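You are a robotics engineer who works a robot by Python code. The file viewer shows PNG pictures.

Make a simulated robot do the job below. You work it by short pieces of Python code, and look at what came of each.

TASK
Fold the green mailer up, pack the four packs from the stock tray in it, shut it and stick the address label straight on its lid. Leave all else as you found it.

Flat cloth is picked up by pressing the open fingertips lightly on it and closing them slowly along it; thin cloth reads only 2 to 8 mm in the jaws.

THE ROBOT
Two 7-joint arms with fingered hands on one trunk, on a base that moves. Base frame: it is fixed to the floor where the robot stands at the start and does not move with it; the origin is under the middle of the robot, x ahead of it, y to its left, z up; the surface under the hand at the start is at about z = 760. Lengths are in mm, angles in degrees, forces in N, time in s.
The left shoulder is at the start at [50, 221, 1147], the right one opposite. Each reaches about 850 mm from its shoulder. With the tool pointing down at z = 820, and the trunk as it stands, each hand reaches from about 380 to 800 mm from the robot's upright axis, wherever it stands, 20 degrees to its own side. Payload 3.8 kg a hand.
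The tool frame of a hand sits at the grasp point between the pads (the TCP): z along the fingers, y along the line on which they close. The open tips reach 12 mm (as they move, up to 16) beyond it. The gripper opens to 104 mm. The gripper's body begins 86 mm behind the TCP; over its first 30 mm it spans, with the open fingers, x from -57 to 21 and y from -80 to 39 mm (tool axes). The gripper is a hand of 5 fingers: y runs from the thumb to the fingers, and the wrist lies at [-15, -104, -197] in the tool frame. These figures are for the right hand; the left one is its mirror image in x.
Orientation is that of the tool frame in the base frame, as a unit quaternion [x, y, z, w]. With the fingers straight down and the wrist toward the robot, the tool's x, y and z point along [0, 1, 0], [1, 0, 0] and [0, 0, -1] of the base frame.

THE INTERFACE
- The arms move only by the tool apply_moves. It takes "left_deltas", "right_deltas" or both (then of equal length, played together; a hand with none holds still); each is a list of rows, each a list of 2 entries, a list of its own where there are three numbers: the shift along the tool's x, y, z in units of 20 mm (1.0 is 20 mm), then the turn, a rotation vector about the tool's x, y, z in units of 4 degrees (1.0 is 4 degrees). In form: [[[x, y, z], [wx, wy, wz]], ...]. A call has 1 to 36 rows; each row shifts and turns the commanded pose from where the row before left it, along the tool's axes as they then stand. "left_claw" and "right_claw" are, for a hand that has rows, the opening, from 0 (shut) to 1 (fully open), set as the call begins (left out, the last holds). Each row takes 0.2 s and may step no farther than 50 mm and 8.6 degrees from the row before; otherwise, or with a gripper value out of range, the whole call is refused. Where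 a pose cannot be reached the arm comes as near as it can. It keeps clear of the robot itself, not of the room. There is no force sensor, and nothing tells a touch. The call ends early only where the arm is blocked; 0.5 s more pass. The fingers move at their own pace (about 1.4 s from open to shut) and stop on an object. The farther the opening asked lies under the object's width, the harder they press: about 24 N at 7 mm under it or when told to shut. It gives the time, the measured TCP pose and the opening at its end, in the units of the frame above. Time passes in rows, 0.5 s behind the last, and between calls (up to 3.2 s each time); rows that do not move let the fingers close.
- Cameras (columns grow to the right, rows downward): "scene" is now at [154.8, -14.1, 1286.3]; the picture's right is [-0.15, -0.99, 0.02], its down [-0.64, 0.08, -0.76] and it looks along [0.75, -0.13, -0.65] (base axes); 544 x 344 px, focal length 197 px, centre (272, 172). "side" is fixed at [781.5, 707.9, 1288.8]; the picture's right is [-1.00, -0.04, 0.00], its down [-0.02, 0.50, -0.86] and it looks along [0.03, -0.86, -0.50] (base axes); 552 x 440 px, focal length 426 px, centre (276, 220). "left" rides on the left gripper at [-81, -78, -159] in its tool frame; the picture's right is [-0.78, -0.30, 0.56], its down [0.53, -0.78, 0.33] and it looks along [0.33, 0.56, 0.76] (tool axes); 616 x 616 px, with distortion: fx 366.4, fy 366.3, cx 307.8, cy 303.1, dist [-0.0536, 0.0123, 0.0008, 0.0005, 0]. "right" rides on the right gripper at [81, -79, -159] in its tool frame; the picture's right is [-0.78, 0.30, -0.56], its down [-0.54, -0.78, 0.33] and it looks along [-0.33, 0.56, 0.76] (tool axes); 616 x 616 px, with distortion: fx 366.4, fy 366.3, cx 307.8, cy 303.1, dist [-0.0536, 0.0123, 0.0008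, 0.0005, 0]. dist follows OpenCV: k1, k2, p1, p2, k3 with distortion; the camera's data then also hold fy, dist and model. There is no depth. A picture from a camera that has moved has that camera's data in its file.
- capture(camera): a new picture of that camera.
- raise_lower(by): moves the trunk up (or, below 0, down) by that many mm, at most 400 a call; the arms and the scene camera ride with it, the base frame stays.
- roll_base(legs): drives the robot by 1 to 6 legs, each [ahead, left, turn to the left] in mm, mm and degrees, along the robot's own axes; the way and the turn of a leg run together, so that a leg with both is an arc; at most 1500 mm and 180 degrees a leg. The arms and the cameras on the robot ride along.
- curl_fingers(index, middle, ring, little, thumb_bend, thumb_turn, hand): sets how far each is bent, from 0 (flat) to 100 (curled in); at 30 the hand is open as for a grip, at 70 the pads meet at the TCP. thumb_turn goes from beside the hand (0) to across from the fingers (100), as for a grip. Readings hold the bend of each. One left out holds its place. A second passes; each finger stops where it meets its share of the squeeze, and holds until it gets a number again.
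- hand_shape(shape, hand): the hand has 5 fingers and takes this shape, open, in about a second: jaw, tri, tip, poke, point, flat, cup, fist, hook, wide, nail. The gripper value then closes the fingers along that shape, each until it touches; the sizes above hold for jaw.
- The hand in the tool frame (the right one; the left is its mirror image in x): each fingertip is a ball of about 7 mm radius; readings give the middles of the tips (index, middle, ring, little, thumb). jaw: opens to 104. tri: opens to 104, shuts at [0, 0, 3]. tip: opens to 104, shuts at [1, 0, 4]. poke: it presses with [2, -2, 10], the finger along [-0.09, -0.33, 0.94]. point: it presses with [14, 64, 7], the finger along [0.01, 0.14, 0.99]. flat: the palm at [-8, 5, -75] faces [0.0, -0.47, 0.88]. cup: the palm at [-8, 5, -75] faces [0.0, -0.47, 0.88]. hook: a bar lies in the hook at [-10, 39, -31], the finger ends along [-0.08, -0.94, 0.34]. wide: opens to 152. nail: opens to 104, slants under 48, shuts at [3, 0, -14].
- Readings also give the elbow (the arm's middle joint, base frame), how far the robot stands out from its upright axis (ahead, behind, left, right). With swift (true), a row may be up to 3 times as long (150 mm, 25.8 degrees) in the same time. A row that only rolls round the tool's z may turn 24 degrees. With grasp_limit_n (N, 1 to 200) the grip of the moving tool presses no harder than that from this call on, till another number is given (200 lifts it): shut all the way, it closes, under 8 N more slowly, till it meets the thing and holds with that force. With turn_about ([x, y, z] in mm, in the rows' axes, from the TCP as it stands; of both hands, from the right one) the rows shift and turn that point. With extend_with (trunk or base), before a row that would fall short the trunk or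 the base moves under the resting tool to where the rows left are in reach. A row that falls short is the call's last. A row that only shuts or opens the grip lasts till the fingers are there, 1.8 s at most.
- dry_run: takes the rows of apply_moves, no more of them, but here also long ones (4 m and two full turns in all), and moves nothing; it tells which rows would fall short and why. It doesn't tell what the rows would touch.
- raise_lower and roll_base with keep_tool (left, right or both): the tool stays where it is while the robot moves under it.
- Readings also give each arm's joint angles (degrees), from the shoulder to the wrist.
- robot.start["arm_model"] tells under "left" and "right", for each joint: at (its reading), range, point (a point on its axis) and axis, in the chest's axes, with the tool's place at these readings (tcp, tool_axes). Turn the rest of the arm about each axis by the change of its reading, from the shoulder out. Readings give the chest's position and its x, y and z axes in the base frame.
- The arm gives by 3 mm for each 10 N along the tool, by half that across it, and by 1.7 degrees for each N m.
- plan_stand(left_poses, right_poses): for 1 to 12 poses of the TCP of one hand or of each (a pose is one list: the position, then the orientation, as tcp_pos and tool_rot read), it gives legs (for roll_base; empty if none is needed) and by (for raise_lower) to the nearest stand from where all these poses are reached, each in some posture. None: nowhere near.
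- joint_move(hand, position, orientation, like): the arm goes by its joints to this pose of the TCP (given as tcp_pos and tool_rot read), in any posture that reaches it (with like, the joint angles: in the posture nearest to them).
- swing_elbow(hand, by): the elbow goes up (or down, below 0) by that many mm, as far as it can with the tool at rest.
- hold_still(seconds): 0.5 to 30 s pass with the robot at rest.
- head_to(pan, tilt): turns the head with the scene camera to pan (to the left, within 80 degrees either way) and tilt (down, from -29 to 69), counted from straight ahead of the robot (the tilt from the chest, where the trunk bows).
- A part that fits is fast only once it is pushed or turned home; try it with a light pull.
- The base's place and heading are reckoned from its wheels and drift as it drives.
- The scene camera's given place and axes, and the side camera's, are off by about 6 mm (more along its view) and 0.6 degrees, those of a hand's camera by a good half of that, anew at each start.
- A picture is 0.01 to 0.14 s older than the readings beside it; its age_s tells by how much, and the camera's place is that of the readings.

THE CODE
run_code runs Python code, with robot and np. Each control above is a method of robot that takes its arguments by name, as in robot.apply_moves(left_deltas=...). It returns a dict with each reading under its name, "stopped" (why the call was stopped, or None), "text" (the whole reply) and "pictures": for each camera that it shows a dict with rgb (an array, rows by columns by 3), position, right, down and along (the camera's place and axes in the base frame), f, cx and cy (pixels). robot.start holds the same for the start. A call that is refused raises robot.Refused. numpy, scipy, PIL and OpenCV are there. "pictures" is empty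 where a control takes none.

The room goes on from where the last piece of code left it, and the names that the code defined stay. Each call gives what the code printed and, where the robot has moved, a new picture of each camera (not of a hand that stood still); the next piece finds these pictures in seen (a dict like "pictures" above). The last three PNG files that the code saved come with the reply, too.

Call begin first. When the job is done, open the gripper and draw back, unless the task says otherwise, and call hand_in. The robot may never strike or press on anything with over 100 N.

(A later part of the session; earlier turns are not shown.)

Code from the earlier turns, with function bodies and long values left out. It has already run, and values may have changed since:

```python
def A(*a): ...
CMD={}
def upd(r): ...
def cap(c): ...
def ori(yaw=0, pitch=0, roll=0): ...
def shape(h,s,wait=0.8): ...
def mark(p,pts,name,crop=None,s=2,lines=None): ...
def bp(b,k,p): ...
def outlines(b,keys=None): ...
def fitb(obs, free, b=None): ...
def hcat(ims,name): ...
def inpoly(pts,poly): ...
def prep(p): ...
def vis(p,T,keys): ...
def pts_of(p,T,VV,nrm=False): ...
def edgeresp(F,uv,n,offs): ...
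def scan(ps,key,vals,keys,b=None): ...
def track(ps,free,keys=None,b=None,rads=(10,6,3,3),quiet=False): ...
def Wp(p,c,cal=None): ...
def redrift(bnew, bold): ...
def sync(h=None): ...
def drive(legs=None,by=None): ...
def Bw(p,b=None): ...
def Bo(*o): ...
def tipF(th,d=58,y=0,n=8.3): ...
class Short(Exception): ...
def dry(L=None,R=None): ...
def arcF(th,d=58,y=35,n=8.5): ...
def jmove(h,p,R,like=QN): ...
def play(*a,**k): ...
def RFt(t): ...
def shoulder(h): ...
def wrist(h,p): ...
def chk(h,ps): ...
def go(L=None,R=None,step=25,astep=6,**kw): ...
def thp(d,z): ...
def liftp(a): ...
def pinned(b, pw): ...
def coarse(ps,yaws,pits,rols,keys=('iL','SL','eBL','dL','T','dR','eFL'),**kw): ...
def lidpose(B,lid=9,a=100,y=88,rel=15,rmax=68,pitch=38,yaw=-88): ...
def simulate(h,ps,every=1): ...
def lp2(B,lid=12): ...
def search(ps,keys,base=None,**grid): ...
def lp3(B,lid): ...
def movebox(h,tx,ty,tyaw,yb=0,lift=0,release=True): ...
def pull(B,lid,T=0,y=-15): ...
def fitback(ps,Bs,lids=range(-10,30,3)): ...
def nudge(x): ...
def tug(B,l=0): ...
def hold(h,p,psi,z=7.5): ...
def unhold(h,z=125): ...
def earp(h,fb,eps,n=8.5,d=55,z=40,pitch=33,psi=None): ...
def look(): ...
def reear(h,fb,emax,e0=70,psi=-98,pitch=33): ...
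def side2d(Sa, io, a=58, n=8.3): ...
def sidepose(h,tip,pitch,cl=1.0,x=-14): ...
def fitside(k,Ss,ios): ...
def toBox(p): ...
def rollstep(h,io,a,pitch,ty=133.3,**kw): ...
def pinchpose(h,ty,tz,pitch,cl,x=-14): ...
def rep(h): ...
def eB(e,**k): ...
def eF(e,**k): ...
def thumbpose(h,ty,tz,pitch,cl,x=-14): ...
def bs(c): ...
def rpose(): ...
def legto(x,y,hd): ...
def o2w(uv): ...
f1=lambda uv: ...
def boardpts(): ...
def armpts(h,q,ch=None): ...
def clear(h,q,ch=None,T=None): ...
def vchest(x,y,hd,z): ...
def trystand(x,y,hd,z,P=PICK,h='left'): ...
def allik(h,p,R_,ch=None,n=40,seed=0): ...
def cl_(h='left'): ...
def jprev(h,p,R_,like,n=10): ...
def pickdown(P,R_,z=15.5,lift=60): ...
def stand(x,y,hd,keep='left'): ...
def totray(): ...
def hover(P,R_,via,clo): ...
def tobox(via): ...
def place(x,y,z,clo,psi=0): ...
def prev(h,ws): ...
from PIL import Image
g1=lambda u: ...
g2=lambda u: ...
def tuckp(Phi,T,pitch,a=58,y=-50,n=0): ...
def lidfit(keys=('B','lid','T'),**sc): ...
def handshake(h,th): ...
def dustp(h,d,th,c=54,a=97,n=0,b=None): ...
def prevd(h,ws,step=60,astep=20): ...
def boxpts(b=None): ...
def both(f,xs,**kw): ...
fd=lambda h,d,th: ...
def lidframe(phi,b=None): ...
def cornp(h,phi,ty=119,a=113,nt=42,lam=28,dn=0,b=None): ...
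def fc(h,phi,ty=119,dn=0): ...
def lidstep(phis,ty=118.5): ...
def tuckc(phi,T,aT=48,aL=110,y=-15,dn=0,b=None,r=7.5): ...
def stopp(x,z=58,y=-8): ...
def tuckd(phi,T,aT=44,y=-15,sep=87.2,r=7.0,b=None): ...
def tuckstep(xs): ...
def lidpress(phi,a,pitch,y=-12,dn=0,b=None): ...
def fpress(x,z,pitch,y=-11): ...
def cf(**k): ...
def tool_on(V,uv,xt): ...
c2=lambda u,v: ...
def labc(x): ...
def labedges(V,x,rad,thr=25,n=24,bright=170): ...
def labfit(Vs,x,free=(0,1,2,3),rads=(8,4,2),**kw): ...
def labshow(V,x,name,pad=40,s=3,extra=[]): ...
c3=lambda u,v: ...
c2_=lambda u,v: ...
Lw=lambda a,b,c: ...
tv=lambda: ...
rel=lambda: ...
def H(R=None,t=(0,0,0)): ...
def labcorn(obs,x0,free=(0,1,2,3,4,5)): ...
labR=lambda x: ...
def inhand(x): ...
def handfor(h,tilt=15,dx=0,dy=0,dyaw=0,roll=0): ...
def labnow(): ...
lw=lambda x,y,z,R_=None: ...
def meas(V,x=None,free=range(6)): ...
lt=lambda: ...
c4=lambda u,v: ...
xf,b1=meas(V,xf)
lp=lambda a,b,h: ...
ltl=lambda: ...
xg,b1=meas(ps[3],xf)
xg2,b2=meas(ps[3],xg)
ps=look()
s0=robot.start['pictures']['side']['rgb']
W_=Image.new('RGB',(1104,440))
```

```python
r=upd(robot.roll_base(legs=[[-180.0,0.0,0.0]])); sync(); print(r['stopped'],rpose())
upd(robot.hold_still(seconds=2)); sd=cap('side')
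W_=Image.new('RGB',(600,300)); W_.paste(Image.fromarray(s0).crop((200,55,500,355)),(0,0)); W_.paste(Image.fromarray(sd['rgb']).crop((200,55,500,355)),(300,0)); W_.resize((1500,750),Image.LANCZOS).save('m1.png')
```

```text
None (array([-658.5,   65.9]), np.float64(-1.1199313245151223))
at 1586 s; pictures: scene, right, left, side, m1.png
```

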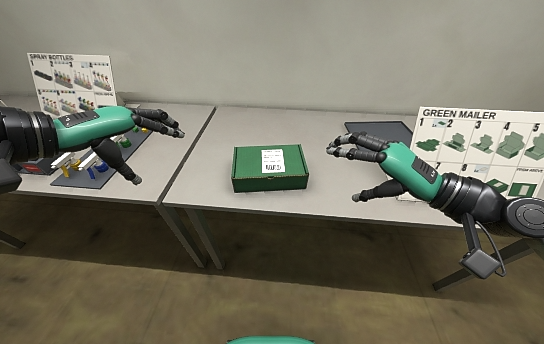

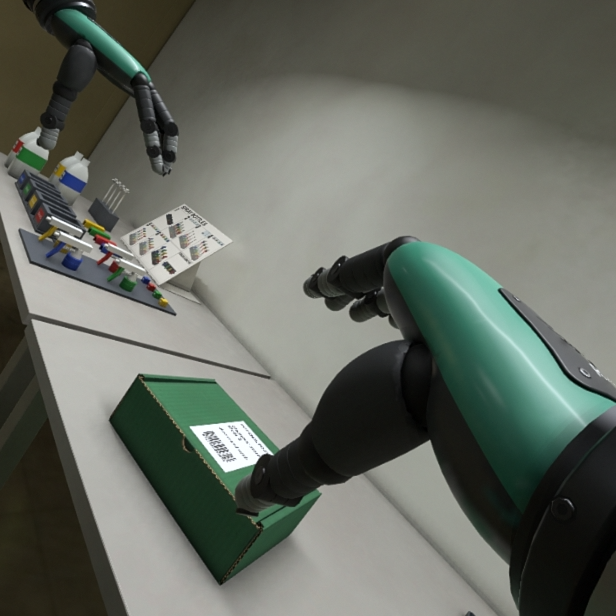

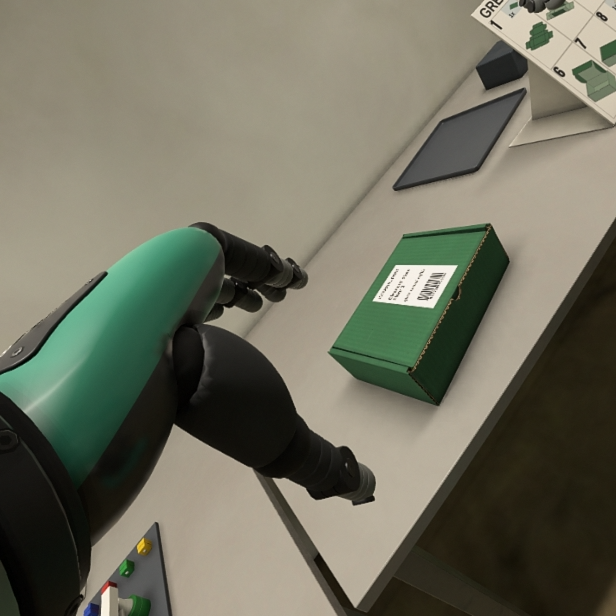

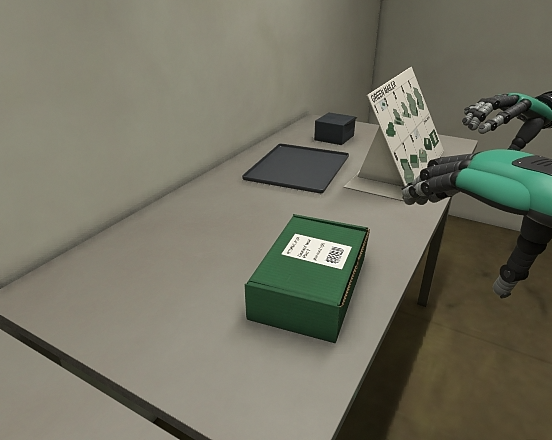

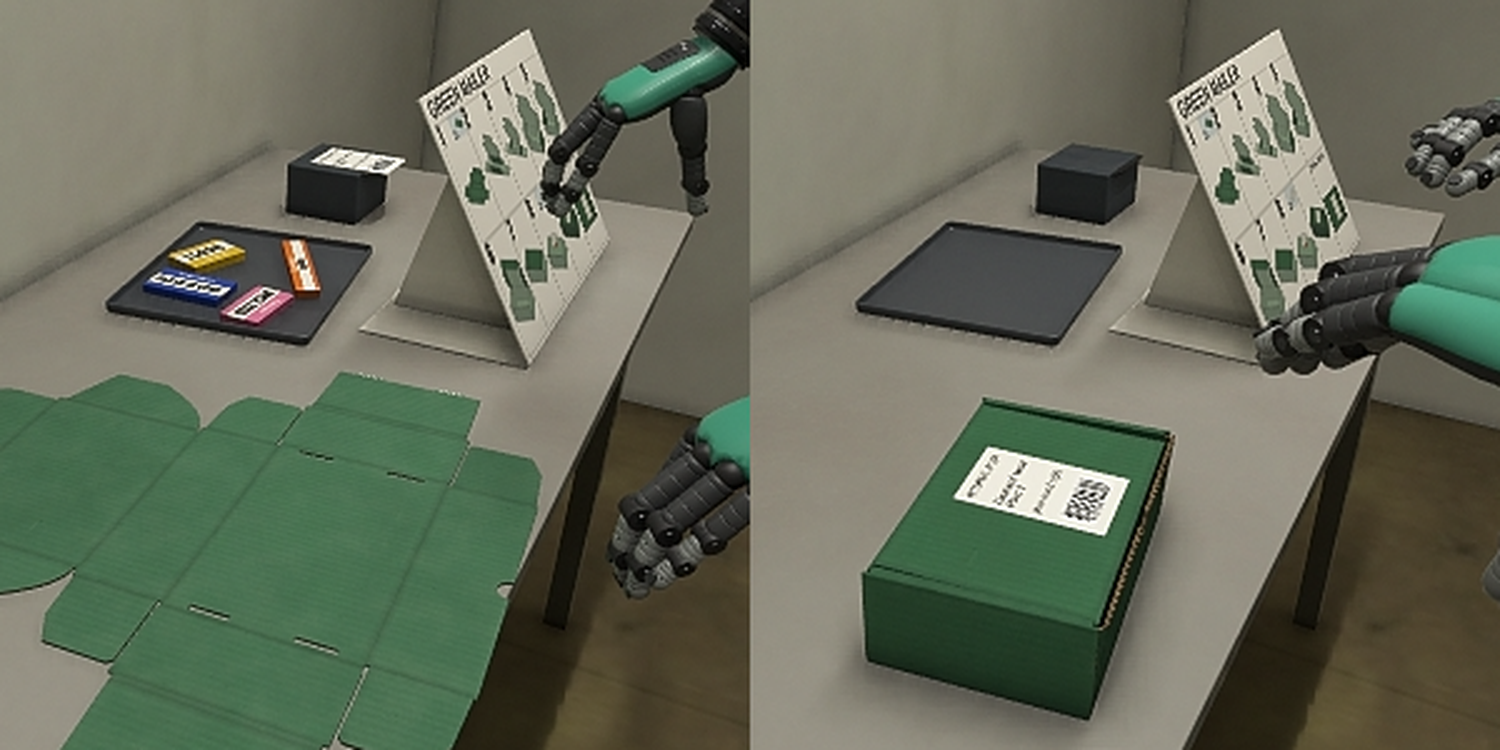

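Request:
hand_in()

```text
Handed in.
```

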